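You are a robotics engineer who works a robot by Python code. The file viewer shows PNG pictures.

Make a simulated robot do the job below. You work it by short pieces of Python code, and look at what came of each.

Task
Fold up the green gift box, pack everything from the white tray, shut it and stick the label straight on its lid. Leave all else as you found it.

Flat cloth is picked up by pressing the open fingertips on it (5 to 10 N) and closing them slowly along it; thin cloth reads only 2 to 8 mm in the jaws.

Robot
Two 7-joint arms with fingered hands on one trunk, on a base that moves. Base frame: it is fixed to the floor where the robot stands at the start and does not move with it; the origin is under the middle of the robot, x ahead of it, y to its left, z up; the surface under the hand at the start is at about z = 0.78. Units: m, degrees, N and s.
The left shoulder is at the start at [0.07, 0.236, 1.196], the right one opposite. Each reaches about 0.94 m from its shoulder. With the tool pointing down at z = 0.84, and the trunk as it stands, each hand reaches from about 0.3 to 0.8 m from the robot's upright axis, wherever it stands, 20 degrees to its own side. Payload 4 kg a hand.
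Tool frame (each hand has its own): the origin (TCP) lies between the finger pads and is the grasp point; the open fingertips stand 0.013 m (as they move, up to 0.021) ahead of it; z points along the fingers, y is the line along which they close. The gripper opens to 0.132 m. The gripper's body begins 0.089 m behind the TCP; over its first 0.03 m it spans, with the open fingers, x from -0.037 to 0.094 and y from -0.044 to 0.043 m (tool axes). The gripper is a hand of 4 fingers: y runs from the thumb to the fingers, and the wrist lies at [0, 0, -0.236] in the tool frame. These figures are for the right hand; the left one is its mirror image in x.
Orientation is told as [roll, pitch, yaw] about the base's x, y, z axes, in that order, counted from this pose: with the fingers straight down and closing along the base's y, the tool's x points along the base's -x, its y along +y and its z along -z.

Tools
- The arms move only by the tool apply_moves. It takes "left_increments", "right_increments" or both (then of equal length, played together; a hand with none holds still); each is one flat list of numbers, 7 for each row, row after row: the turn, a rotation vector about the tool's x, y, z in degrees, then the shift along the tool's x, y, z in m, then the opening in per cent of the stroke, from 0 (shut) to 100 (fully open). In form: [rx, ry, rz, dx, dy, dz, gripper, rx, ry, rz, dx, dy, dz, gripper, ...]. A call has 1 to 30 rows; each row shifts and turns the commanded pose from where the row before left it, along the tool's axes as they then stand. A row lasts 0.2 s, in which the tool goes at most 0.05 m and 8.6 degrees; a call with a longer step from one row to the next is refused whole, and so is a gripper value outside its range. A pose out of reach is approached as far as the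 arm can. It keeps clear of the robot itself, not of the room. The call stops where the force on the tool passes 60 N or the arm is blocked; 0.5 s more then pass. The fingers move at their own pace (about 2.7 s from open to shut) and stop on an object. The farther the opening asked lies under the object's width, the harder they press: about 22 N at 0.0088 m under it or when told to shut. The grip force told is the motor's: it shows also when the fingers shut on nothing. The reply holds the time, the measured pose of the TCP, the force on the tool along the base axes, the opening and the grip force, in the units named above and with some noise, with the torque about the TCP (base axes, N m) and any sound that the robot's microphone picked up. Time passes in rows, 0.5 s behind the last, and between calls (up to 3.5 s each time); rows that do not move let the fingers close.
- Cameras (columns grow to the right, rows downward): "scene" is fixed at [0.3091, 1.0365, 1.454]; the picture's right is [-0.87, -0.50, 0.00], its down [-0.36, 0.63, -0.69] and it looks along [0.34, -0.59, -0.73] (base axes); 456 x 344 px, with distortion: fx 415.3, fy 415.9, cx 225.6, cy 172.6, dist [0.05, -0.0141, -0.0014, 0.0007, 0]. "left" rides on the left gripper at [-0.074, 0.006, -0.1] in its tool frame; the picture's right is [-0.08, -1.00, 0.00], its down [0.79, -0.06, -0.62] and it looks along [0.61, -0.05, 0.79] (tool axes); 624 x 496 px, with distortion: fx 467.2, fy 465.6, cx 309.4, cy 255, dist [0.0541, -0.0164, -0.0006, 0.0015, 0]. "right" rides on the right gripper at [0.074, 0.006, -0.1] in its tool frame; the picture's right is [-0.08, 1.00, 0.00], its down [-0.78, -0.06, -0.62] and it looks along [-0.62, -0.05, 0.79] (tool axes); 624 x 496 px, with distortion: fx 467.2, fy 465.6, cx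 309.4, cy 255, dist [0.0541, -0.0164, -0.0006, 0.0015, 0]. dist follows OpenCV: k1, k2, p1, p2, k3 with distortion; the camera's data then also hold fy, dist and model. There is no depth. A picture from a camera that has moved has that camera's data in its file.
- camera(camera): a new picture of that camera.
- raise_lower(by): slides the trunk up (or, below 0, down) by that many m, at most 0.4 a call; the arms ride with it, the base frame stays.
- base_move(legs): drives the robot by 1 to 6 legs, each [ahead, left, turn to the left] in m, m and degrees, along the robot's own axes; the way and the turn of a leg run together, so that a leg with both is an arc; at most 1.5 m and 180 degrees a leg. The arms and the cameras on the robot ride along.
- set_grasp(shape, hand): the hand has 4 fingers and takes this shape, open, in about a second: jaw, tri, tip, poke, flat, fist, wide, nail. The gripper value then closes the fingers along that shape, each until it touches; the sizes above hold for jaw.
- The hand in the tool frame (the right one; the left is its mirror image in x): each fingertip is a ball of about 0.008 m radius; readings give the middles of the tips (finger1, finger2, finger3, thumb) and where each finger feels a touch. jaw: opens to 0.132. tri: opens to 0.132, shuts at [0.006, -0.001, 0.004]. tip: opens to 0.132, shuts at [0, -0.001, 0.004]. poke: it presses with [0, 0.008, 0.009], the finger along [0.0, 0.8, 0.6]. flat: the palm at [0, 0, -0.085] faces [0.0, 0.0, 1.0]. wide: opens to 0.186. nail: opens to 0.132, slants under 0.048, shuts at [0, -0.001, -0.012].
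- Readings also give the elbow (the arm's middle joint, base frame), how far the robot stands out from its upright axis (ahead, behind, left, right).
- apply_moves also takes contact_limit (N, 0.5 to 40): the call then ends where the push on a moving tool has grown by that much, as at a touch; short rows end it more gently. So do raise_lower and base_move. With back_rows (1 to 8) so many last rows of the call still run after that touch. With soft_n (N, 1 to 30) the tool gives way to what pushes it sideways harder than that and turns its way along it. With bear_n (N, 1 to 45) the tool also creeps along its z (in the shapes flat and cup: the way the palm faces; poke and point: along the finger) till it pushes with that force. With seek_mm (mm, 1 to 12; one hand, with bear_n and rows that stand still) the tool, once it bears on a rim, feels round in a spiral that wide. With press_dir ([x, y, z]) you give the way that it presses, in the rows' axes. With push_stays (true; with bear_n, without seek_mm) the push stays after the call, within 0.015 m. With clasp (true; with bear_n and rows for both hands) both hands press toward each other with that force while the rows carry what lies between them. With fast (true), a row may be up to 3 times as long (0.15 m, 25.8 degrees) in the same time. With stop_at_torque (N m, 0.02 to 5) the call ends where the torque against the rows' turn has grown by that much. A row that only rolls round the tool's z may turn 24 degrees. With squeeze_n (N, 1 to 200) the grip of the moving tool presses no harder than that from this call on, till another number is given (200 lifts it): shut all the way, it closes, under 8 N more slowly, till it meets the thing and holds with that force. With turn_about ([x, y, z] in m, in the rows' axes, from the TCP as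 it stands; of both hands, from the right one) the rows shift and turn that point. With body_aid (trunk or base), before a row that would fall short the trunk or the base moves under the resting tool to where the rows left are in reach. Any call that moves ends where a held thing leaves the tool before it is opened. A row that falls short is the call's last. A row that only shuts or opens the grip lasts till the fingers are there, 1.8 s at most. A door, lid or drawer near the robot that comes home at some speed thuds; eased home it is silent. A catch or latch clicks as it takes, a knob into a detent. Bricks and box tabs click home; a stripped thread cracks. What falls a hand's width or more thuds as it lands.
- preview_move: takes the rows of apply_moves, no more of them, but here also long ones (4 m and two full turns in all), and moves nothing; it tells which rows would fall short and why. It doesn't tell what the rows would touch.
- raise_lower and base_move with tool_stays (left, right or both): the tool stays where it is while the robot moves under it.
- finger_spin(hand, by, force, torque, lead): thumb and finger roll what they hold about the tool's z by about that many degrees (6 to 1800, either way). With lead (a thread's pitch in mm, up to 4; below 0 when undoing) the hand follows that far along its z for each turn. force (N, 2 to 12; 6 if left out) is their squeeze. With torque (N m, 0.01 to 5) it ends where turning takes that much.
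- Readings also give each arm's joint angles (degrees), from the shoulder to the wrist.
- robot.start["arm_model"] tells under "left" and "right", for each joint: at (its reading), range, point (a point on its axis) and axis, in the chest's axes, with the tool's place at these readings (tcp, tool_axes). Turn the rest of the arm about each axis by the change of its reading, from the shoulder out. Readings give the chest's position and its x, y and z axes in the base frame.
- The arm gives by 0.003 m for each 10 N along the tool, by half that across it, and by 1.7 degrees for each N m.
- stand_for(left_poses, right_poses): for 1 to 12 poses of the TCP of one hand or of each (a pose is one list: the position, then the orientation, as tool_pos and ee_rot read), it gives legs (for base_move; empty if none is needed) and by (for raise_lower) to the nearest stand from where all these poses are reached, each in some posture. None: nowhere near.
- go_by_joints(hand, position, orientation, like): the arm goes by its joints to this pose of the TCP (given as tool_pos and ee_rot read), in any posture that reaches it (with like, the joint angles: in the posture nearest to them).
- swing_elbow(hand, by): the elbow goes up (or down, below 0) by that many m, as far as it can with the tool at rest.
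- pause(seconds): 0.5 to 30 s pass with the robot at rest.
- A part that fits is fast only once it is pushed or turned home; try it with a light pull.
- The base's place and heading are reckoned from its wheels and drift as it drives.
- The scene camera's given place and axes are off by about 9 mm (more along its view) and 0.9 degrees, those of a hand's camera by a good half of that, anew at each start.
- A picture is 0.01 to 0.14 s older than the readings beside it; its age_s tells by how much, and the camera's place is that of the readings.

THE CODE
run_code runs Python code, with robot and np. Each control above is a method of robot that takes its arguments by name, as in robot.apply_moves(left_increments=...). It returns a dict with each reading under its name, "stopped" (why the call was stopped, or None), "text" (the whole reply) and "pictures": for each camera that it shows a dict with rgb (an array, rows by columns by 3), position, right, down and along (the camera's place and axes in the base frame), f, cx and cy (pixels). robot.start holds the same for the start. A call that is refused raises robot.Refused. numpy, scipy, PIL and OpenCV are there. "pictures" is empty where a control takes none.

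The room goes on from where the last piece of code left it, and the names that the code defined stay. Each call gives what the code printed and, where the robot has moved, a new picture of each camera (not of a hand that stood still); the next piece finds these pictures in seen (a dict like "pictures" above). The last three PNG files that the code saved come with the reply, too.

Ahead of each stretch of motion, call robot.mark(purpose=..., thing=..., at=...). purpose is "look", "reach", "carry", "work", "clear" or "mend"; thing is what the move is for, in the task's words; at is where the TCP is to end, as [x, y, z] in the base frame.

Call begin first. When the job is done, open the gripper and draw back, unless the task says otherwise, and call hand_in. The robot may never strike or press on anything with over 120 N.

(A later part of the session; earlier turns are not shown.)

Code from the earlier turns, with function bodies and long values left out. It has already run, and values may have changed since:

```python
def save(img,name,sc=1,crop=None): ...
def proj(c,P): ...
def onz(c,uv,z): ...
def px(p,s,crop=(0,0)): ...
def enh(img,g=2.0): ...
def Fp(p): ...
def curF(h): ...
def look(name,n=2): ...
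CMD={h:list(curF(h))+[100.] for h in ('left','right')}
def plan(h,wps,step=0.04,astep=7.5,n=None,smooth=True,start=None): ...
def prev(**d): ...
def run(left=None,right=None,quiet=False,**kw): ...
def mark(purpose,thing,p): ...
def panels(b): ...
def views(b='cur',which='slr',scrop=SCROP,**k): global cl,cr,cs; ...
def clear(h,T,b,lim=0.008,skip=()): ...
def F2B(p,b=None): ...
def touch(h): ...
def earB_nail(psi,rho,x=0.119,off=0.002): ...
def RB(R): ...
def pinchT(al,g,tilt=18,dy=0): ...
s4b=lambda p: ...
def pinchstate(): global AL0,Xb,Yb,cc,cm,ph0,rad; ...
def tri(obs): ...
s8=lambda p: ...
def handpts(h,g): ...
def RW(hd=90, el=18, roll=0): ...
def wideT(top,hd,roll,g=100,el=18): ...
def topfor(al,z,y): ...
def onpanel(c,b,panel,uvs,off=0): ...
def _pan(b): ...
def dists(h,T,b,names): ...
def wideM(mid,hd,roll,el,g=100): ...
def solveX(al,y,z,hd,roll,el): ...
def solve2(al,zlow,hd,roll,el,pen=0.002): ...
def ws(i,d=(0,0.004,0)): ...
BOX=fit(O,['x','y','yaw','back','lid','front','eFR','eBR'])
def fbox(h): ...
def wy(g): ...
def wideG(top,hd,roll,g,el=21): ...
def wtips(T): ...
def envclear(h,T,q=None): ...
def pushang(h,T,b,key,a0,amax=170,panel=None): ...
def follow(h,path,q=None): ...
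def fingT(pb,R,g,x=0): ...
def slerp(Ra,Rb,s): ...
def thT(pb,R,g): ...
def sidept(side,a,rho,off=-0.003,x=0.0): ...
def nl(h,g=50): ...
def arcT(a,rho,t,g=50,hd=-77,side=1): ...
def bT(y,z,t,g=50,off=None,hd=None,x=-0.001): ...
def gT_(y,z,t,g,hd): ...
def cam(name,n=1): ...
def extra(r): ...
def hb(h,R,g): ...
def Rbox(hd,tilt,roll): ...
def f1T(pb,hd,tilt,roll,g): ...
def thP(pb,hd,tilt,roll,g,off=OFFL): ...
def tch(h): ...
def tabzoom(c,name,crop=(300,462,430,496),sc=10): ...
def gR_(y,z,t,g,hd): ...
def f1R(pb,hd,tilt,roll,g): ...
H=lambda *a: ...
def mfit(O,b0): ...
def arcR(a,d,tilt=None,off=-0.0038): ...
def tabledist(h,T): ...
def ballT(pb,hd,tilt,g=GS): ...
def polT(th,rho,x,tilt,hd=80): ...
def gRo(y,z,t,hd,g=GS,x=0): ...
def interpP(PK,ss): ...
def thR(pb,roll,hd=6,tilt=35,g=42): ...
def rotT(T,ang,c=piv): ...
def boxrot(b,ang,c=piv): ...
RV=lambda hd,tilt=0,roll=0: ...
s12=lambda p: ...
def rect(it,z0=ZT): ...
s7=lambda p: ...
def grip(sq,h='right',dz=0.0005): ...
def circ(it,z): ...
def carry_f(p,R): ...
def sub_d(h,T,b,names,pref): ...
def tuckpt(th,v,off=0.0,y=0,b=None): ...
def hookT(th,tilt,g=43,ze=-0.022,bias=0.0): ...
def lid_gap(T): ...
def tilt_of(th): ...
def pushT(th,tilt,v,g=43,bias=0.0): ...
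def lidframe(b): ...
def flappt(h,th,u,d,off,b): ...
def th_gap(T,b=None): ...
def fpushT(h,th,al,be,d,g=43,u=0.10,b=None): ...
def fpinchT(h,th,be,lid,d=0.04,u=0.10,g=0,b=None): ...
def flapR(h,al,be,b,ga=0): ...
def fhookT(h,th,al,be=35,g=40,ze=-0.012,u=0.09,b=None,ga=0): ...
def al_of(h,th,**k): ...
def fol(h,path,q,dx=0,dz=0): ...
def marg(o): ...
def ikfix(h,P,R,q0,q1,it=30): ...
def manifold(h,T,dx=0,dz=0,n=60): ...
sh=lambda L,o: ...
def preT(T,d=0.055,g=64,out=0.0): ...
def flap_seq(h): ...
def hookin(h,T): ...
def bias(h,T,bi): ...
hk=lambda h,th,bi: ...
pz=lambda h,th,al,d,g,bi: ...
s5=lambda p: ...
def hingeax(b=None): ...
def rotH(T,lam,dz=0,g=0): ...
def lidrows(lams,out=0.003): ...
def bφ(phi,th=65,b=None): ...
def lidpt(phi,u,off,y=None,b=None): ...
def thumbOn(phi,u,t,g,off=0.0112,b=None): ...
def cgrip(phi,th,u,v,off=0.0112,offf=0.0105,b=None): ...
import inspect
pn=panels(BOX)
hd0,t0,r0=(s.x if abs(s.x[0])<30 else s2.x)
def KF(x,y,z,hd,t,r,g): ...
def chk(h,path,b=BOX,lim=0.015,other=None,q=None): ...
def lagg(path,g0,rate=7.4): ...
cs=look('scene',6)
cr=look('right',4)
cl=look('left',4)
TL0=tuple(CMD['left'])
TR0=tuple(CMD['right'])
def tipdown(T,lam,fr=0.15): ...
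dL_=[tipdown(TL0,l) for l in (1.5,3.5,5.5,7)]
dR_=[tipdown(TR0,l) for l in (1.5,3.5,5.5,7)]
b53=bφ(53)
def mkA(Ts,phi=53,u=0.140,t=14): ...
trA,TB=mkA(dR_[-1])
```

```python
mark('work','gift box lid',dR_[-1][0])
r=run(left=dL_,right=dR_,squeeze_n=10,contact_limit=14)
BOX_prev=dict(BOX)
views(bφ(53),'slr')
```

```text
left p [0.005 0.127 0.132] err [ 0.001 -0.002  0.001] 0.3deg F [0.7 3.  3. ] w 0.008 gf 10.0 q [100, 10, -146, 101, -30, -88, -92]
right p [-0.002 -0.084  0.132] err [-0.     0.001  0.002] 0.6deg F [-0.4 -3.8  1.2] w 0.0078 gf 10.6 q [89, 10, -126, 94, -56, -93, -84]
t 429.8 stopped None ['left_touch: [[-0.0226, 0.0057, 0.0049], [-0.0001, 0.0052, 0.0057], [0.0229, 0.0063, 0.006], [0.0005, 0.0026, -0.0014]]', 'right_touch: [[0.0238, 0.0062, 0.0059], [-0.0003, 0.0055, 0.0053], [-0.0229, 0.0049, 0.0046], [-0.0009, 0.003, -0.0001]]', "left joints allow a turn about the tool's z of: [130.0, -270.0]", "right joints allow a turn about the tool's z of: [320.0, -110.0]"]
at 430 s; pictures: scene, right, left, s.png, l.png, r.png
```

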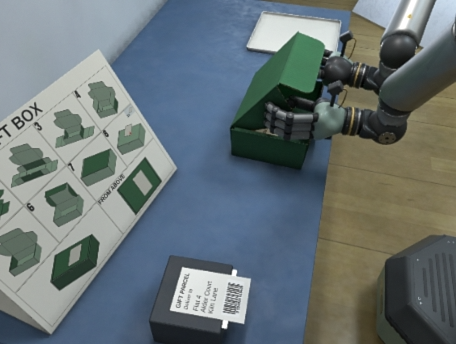

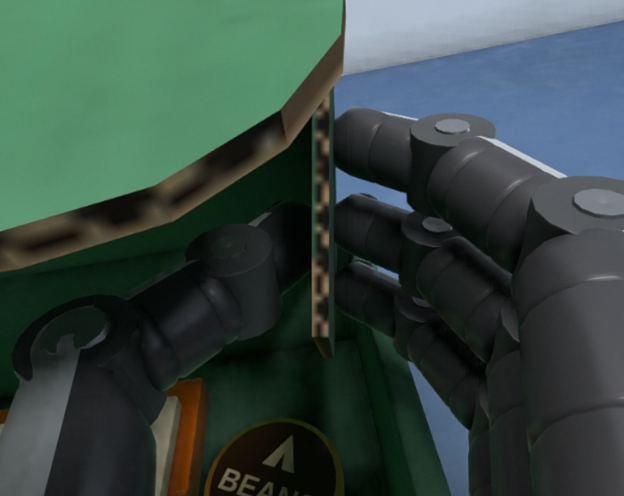

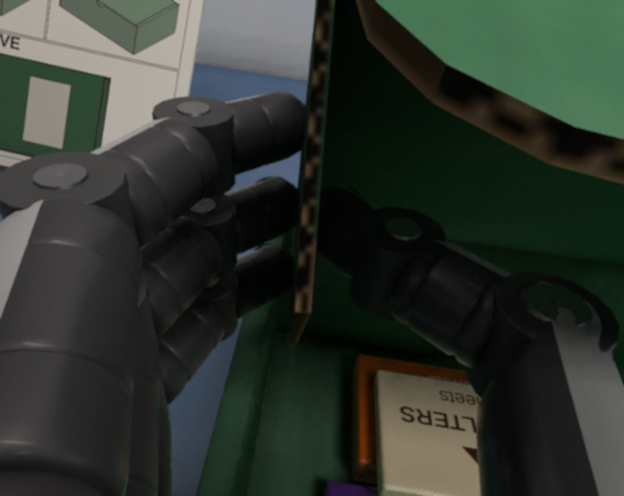

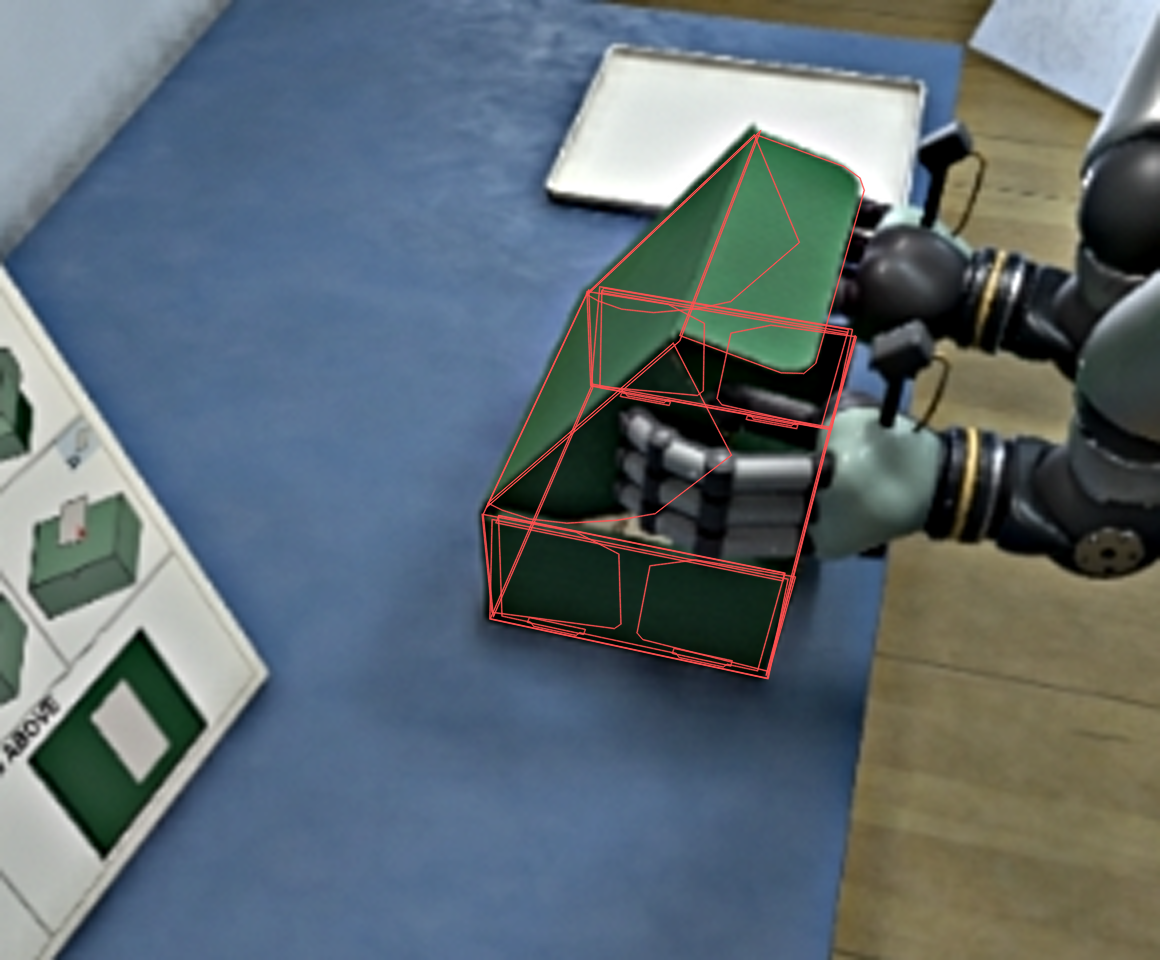

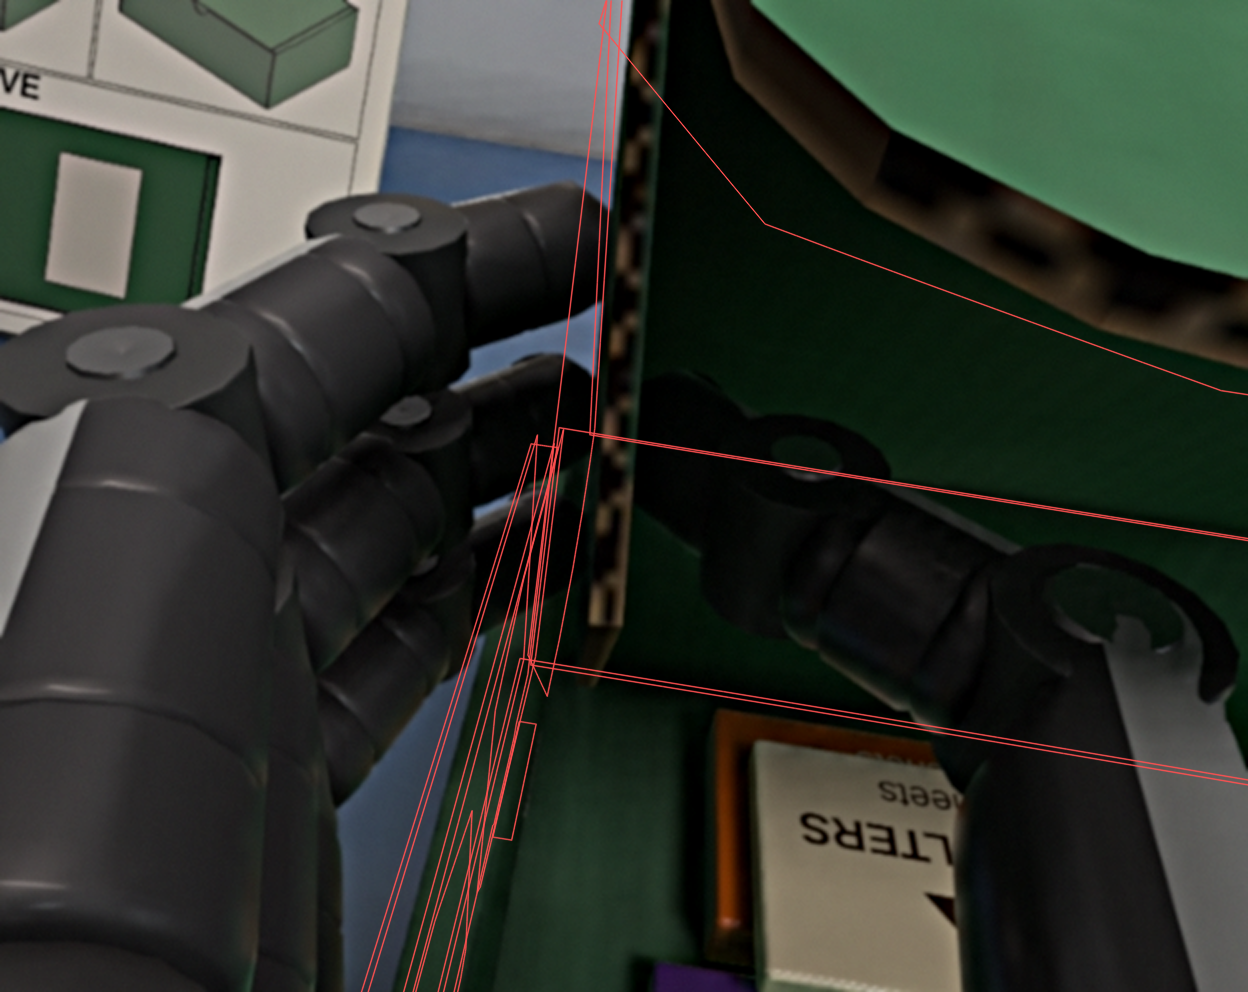

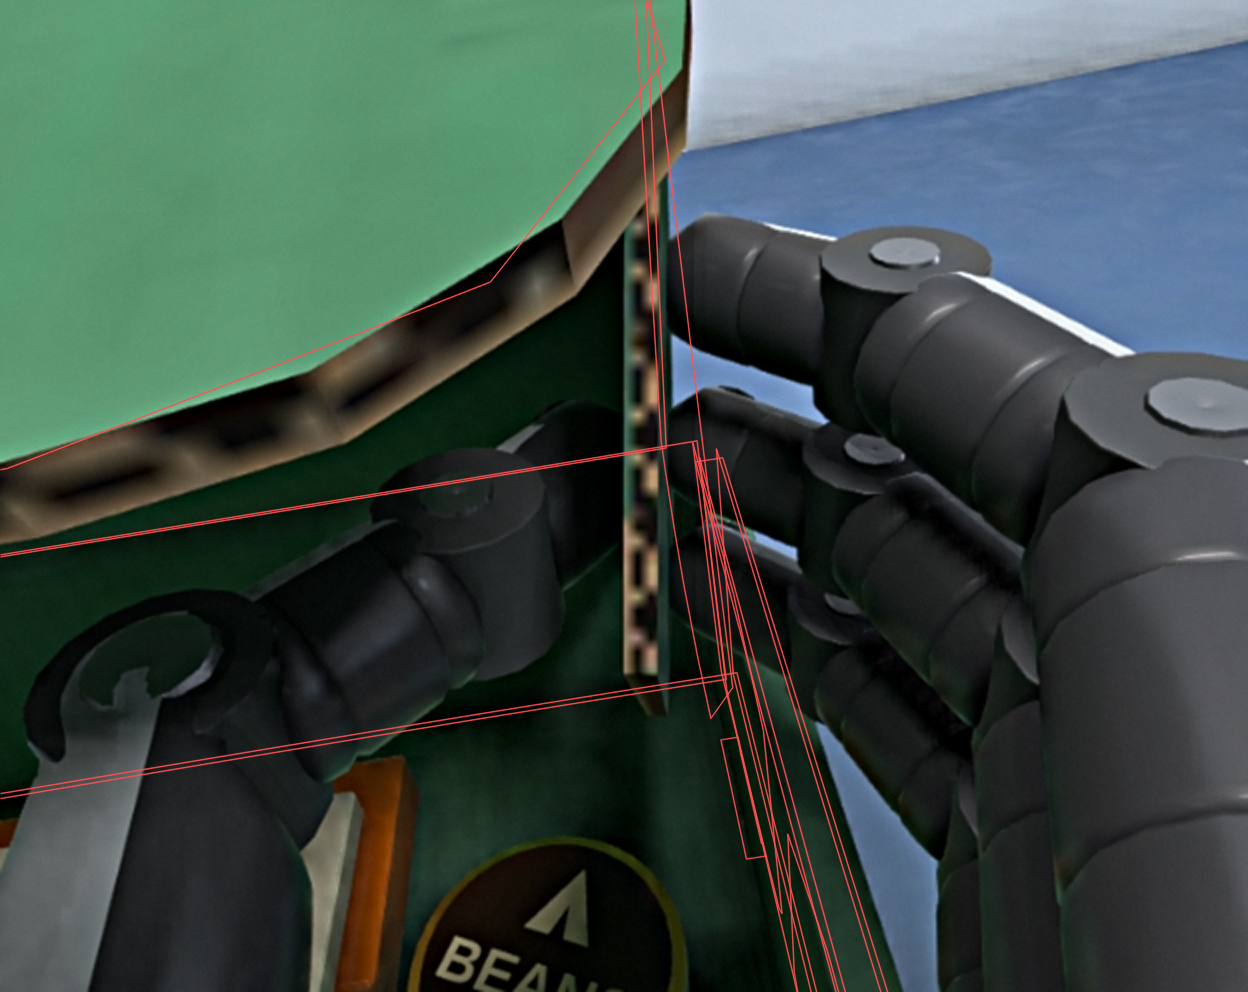

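```python
BOX.update(bφ(53.5))
p,R,_=CMD['right']
mark('clear','gift box dust flap',p+[-0.003,0,0])
r=run(right=[(p,R,10),(p+[-0.001,0,0],R,18),(p+[-0.002,0.0005,0],R,26),(p+[-0.003,0.001,-0.001],R,26)],squeeze_n=200)
views(BOX,'sr')
```

```text
left p [0.005 0.127 0.131] err [ 0.001 -0.002  0.001] 0.3deg F [-0.6  2.8  3.2] w 0.008 gf 10.2 q [100, 10, -146, 101, -30, -88, -92]
right p [-0.004 -0.082  0.129] err [ 0.001  0.002 -0.   ] 0.4deg F [-0.  -0.8  0.6] w 0.0368 gf 0.1 q [89, 10, -126, 94, -56, -93, -85]
t 431.5 stopped None ['left_touch: [[-0.0226, 0.0055, 0.0047], [0.0001, 0.0054, 0.0045], [0.0232, 0.0066, 0.0047], [0.0, 0.0011, -0.0005]]', "right joints allow a turn about the tool's z of: [320.0, -110.0]"]
at 432 s; pictures: scene, right, s.png, r.png
```

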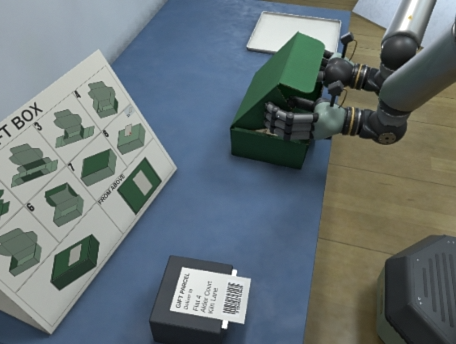

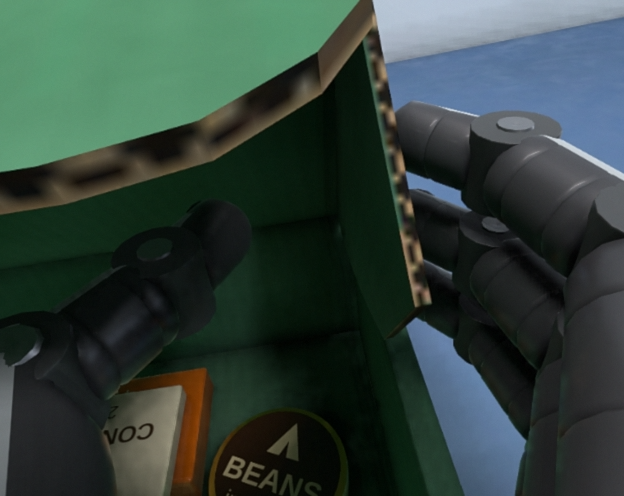

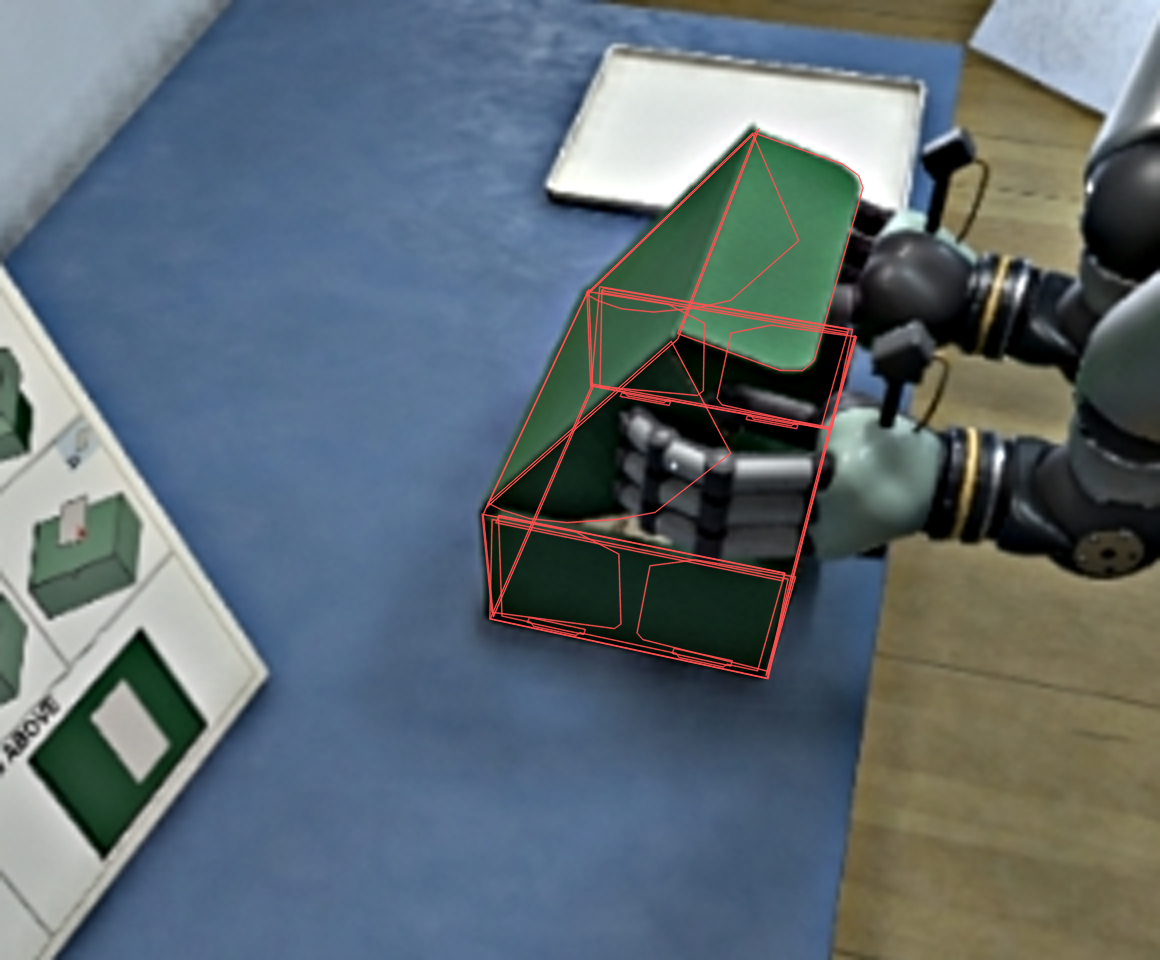

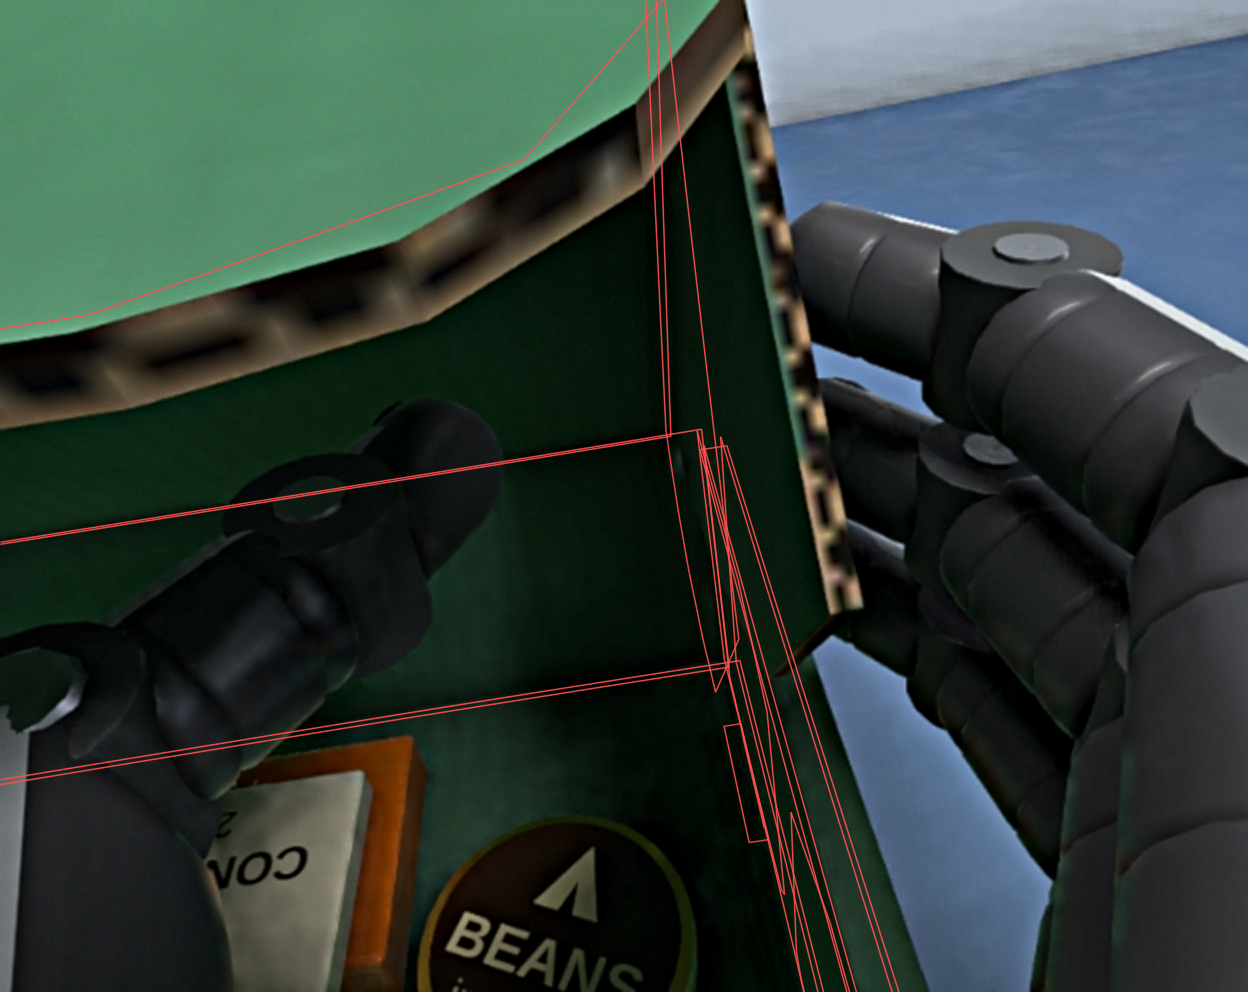

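```python
for d in (92,88,85,82,79,76):
    P=panels(dict(BOX,dR=d))['dR']; print(d,(proj(cr,P[[5,6]])*2).round(0).tolist(),F2B(P[6]).round(4))
BOX['dR']=83
def mkA(Ts,phi=53.5,u=0.140,t=14):
    TB=thumbOn(phi,u,t,95); x,y,z=Ts[0]
    wp=[KF(x-0.009,-0.087,z-0.002,hd0,t0-8,r0,30),
        KF(x-0.027,-0.090,z-0.005,hd0,66,r0,30),
        KF(x-0.052,-0.090,z-0.006,-3,51,r0*0.97,30),
        KF(-0.091,-0.084,0.133,0,36,r0*0.88,30),
        KF(-0.122,-0.068,0.163,0,25,r0*0.66,30),
        KF(-0.134,-0.047,0.200,0,18,r0*0.40,45),
        KF(-0.120,-0.024,0.226,0,15,r0*0.16,95),
        KF(-0.088,-0.001,0.232,0,t,0,95),
        (TB[0]+[0.003,0,0.036],TB[1],95),
        (TB[0]+[0.006,0,0.014],TB[1],95)]
    return plan('right',wp,step=0.026,astep=7.8,start=(Ts[0],Ts[1],26)),TB
CMD['right']=list(curF('right'))+[26]
trA,TB=mkA(CMD['right'])
Q=chk('right',lagg(trA,26),BOX,other=tuple(CMD['left']))
pv=prev(right=trA)
```

```text
92 [[715.0, 691.0], [738.0, 638.0]] [-0.041 -0.112  0.14 ]
88 [[746.0, 687.0], [792.0, 631.0]] [-0.041 -0.117  0.14 ]
85 [[769.0, 682.0], [832.0, 623.0]] [-0.041 -0.121  0.14 ]
82 [[792.0, 676.0], [872.0, 612.0]] [-0.041 -0.124  0.141]
79 [[815.0, 669.0], [911.0, 600.0]] [-0.04  -0.128  0.141]
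76 [[837.0, 661.0], [949.0, 586.0]] [-0.04  -0.131  0.141]
0 [-0.011 -0.086  0.127] g30 [90, 14, -121, 98, -58, -86, -89] e0 ['dR:f3tip 2o'] wrist-wrist 78
1 [-0.02  -0.089  0.125] g30 [88, 19, -112, 102, -61, -81, -94] e0 ['tuck:palm 14i', 'dR:f3tip 5o'] wrist-wrist 88
2 [-0.03  -0.09   0.124] g30 [82, 23, -100, 104, -69, -76, -98] e0 ['tuck:palm 13o', 'dR:f2tip 7o'] thprox-thprox 99
3 [-0.042 -0.09   0.123] g30 [79, 25, -91, 105, -77, -69, -97] e0 ['dR:f2tip 9o'] thprox-thprox 102
4 [-0.056 -0.09   0.123] g30 [86, 25, -95, 106, -79, -56, -92] e0 ['dR:f1tip 11o'] thprox-thprox 105
5 [-0.072 -0.088  0.126] g30 [93, 25, -100, 108, -78, -44, -86] e0 ['dR:f1tip 13o'] palm-thprox 105
6 [-0.089 -0.085  0.132] g30 [97, 25, -100, 108, -78, -33, -83] e0 [] palm-thprox 103
7 [-0.102 -0.08   0.14 ] g30 [101, 24, -101, 108, -78, -25, -75] e0 [] palm-thprox 103
8 [-0.114 -0.074  0.151] g30 [105, 22, -103, 108, -78, -18, -68] e0 [] palm-thprox 104
9 [-0.122 -0.068  0.163] g30 [108, 22, -104, 107, -77, -11, -61] e0 [] palm-thprox 107
10 [-0.128 -0.062  0.175] g37 [111, 20, -105, 106, -76, -6, -53] e0 [] palm-thdist 109
11 [-0.132 -0.055  0.187] g45 [114, 18, -106, 104, -76, 0, -46] e0 ['tuck:thtip 15o'] palm-thtip 107
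12 [-0.134 -0.048  0.199] g45 [116, 17, -107, 102, -75, 4, -40] e0 [] palm-thtip 108
13 [-0.132 -0.04   0.21 ] g52 [118, 15, -108, 100, -74, 8, -33] e0 [] palm-thtip 109
14 [-0.127 -0.032  0.22 ] g60 [120, 13, -109, 96, -74, 11, -26] e0 [] wrist-f3tip 110
15 [-0.119 -0.022  0.227] g67 [120, 11, -110, 92, -73, 14, -21] e0 [] wrist-f3tip 102
16 [-0.102 -0.009  0.231] g75 [120, 7, -111, 86, -73, 17, -16] e0 [] palm-f3tip 86
17 [-0.081  0.002  0.231] g82 [120, 4, -113, 78, -72, 20, -14] e0 [] palm-f3tip 67
18 [-0.058  0.011  0.218] g89 [118, 0, -115, 71, -71, 21, -17] e0 [] palm-f3tip 49
19 [-0.054  0.011  0.194] g95 [115, 0, -116, 71, -69, 19, -17] e0 ['lid:thtip 14o'] palm-f3tip 38
20 rows: every row is in reach
right fingertips at the last pose, as now bent (base frame): [[0.538, 0.207, 0.966], [0.533, 0.229, 0.966], [0.525, 0.251, 0.965], [0.582, 0.241, 0.98]]
at 432 s; pictures: scene
```

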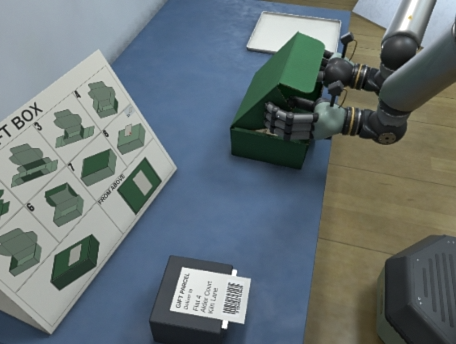

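```python
mark('reach','gift box lid',trA[-1][0])
r=run(right=trA)
views(BOX,'slr')
```

```text
left p [0.004 0.128 0.13 ] err [ 0.    -0.001 -0.   ] 0.1deg F [-1.4  2.6  3.5] w 0.0064 gf 10.2 q [100, 10, -146, 101, -30, -88, -92]
right p [-0.055  0.011  0.195] err [-0.001 -0.     0.001] 0.4deg F [-0.5 -0.5 -0.7] w 0.1263 gf 0.0 q [116, 0, -117, 72, -69, 19, -16]
t 435.9 stopped None ['left_touch: [[-0.0224, 0.0047, 0.0046], [-0.0006, 0.0049, 0.0045], [0.0225, 0.0061, 0.0048], [0.0002, 0.0023, 0.0]]', "right joints allow a turn about the tool's z of: [190.0, -180.0]"]
at 436 s; pictures: scene, right, s.png, l.png, r.png
```

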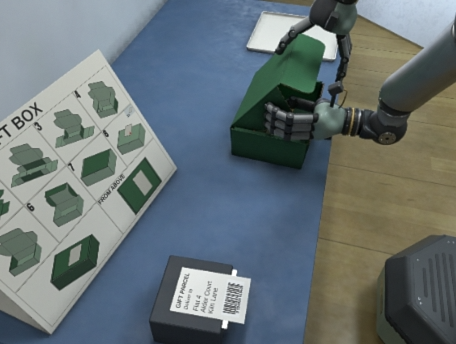

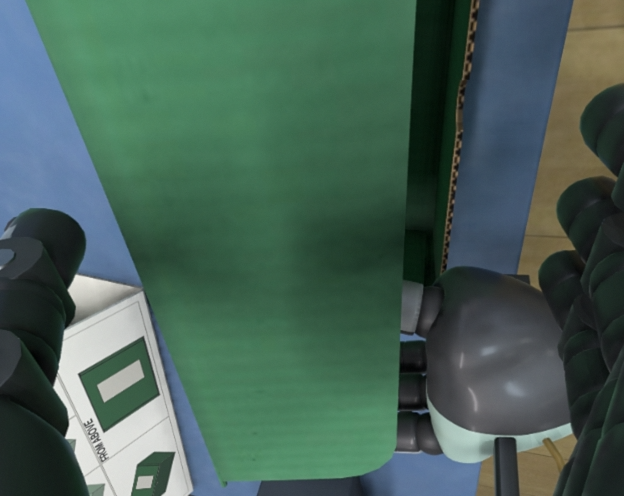

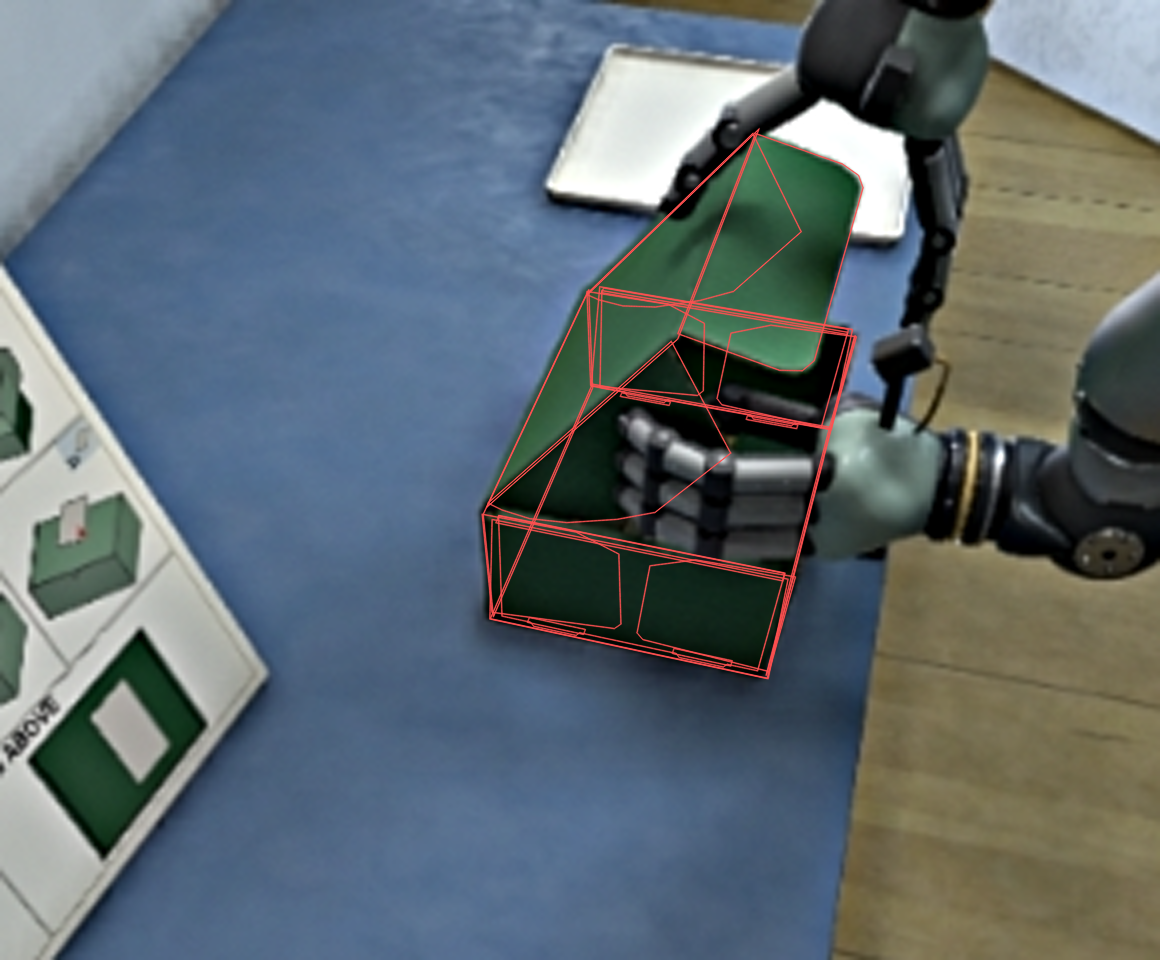

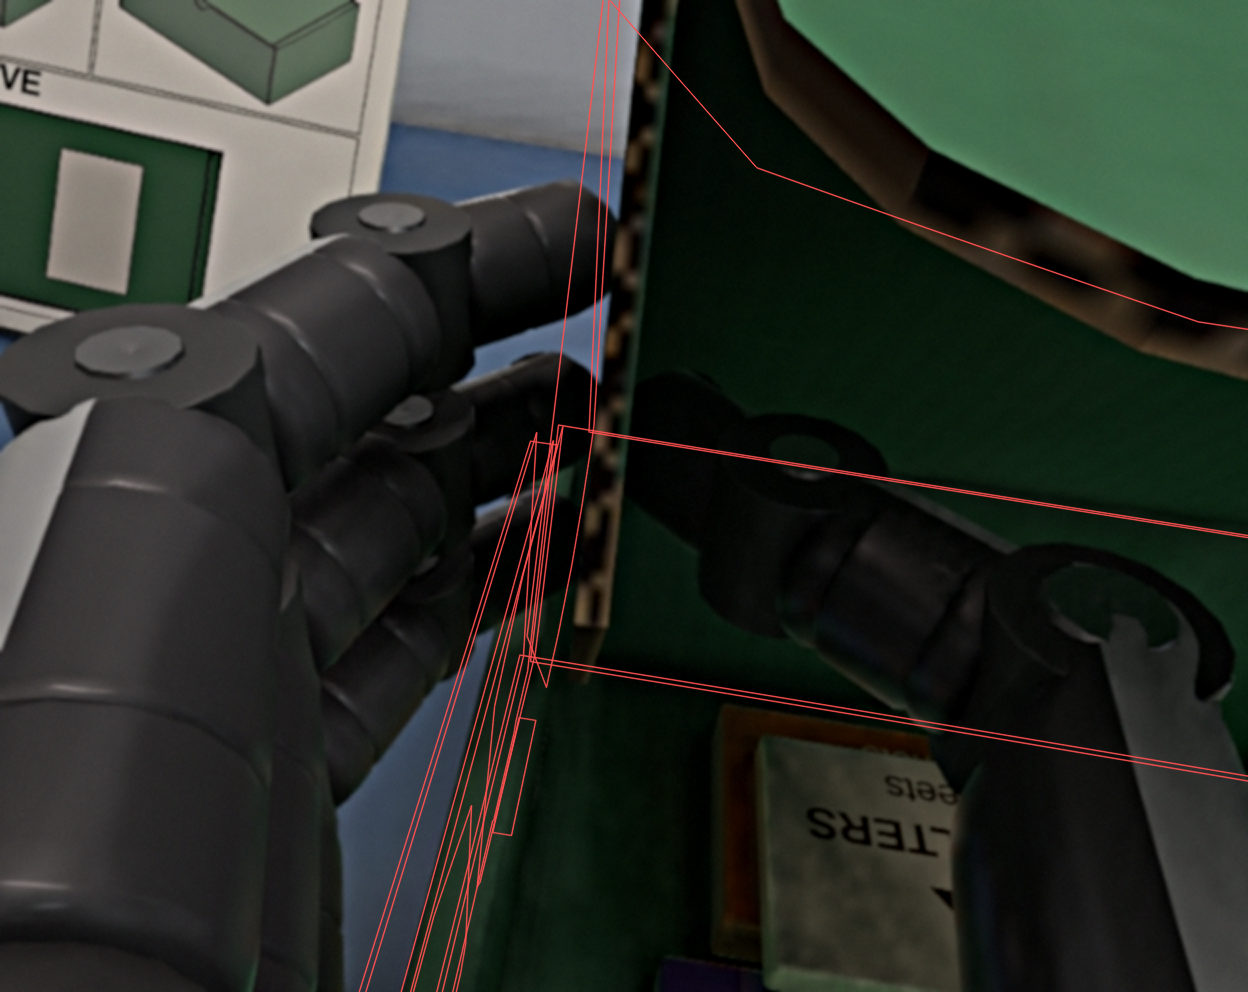

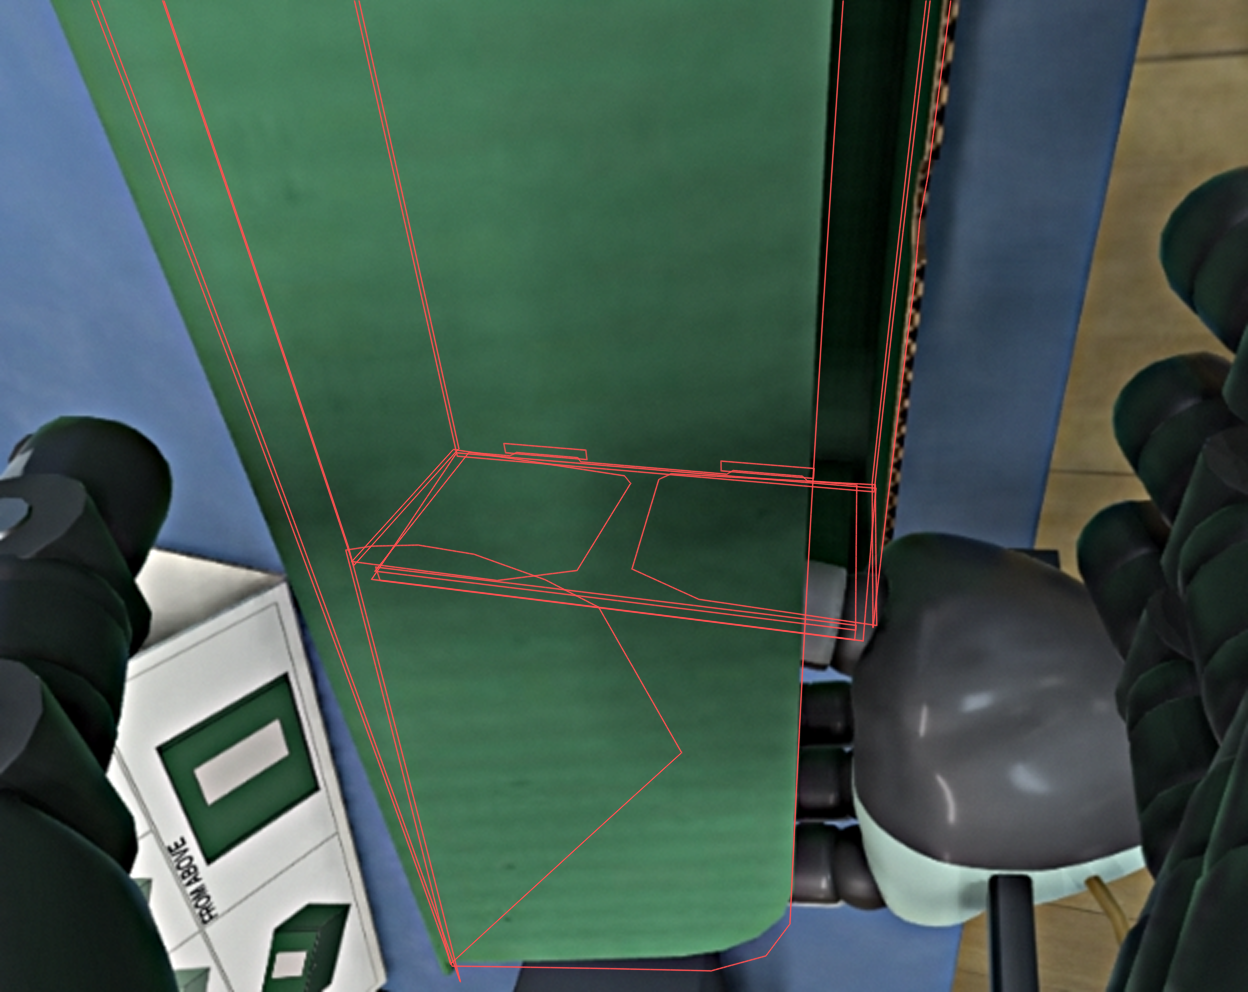

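```python
cs=look('scene',8)
save(cs['rgb'],'d.png',9,(140,245,270,344))
save(cs['rgb'],'c.png',7,(20,120,185,300))
print(Fp(np.array(cs['position'])) if 'position' in cs else cs.keys())
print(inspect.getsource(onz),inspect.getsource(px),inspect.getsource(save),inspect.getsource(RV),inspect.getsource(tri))
```

```text
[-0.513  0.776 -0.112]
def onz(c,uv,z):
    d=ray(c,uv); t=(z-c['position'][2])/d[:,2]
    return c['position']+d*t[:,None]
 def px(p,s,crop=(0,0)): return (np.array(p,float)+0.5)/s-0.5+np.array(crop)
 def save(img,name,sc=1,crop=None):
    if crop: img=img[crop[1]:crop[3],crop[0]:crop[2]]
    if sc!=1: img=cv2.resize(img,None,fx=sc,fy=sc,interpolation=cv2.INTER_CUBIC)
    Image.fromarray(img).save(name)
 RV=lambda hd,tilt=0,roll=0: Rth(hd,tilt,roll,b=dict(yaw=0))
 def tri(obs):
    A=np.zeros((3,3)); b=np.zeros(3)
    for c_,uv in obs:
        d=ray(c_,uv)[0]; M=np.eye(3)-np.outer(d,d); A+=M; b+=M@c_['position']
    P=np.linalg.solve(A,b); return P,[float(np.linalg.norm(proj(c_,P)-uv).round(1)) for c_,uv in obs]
at 436 s; pictures: d.png, c.png
```

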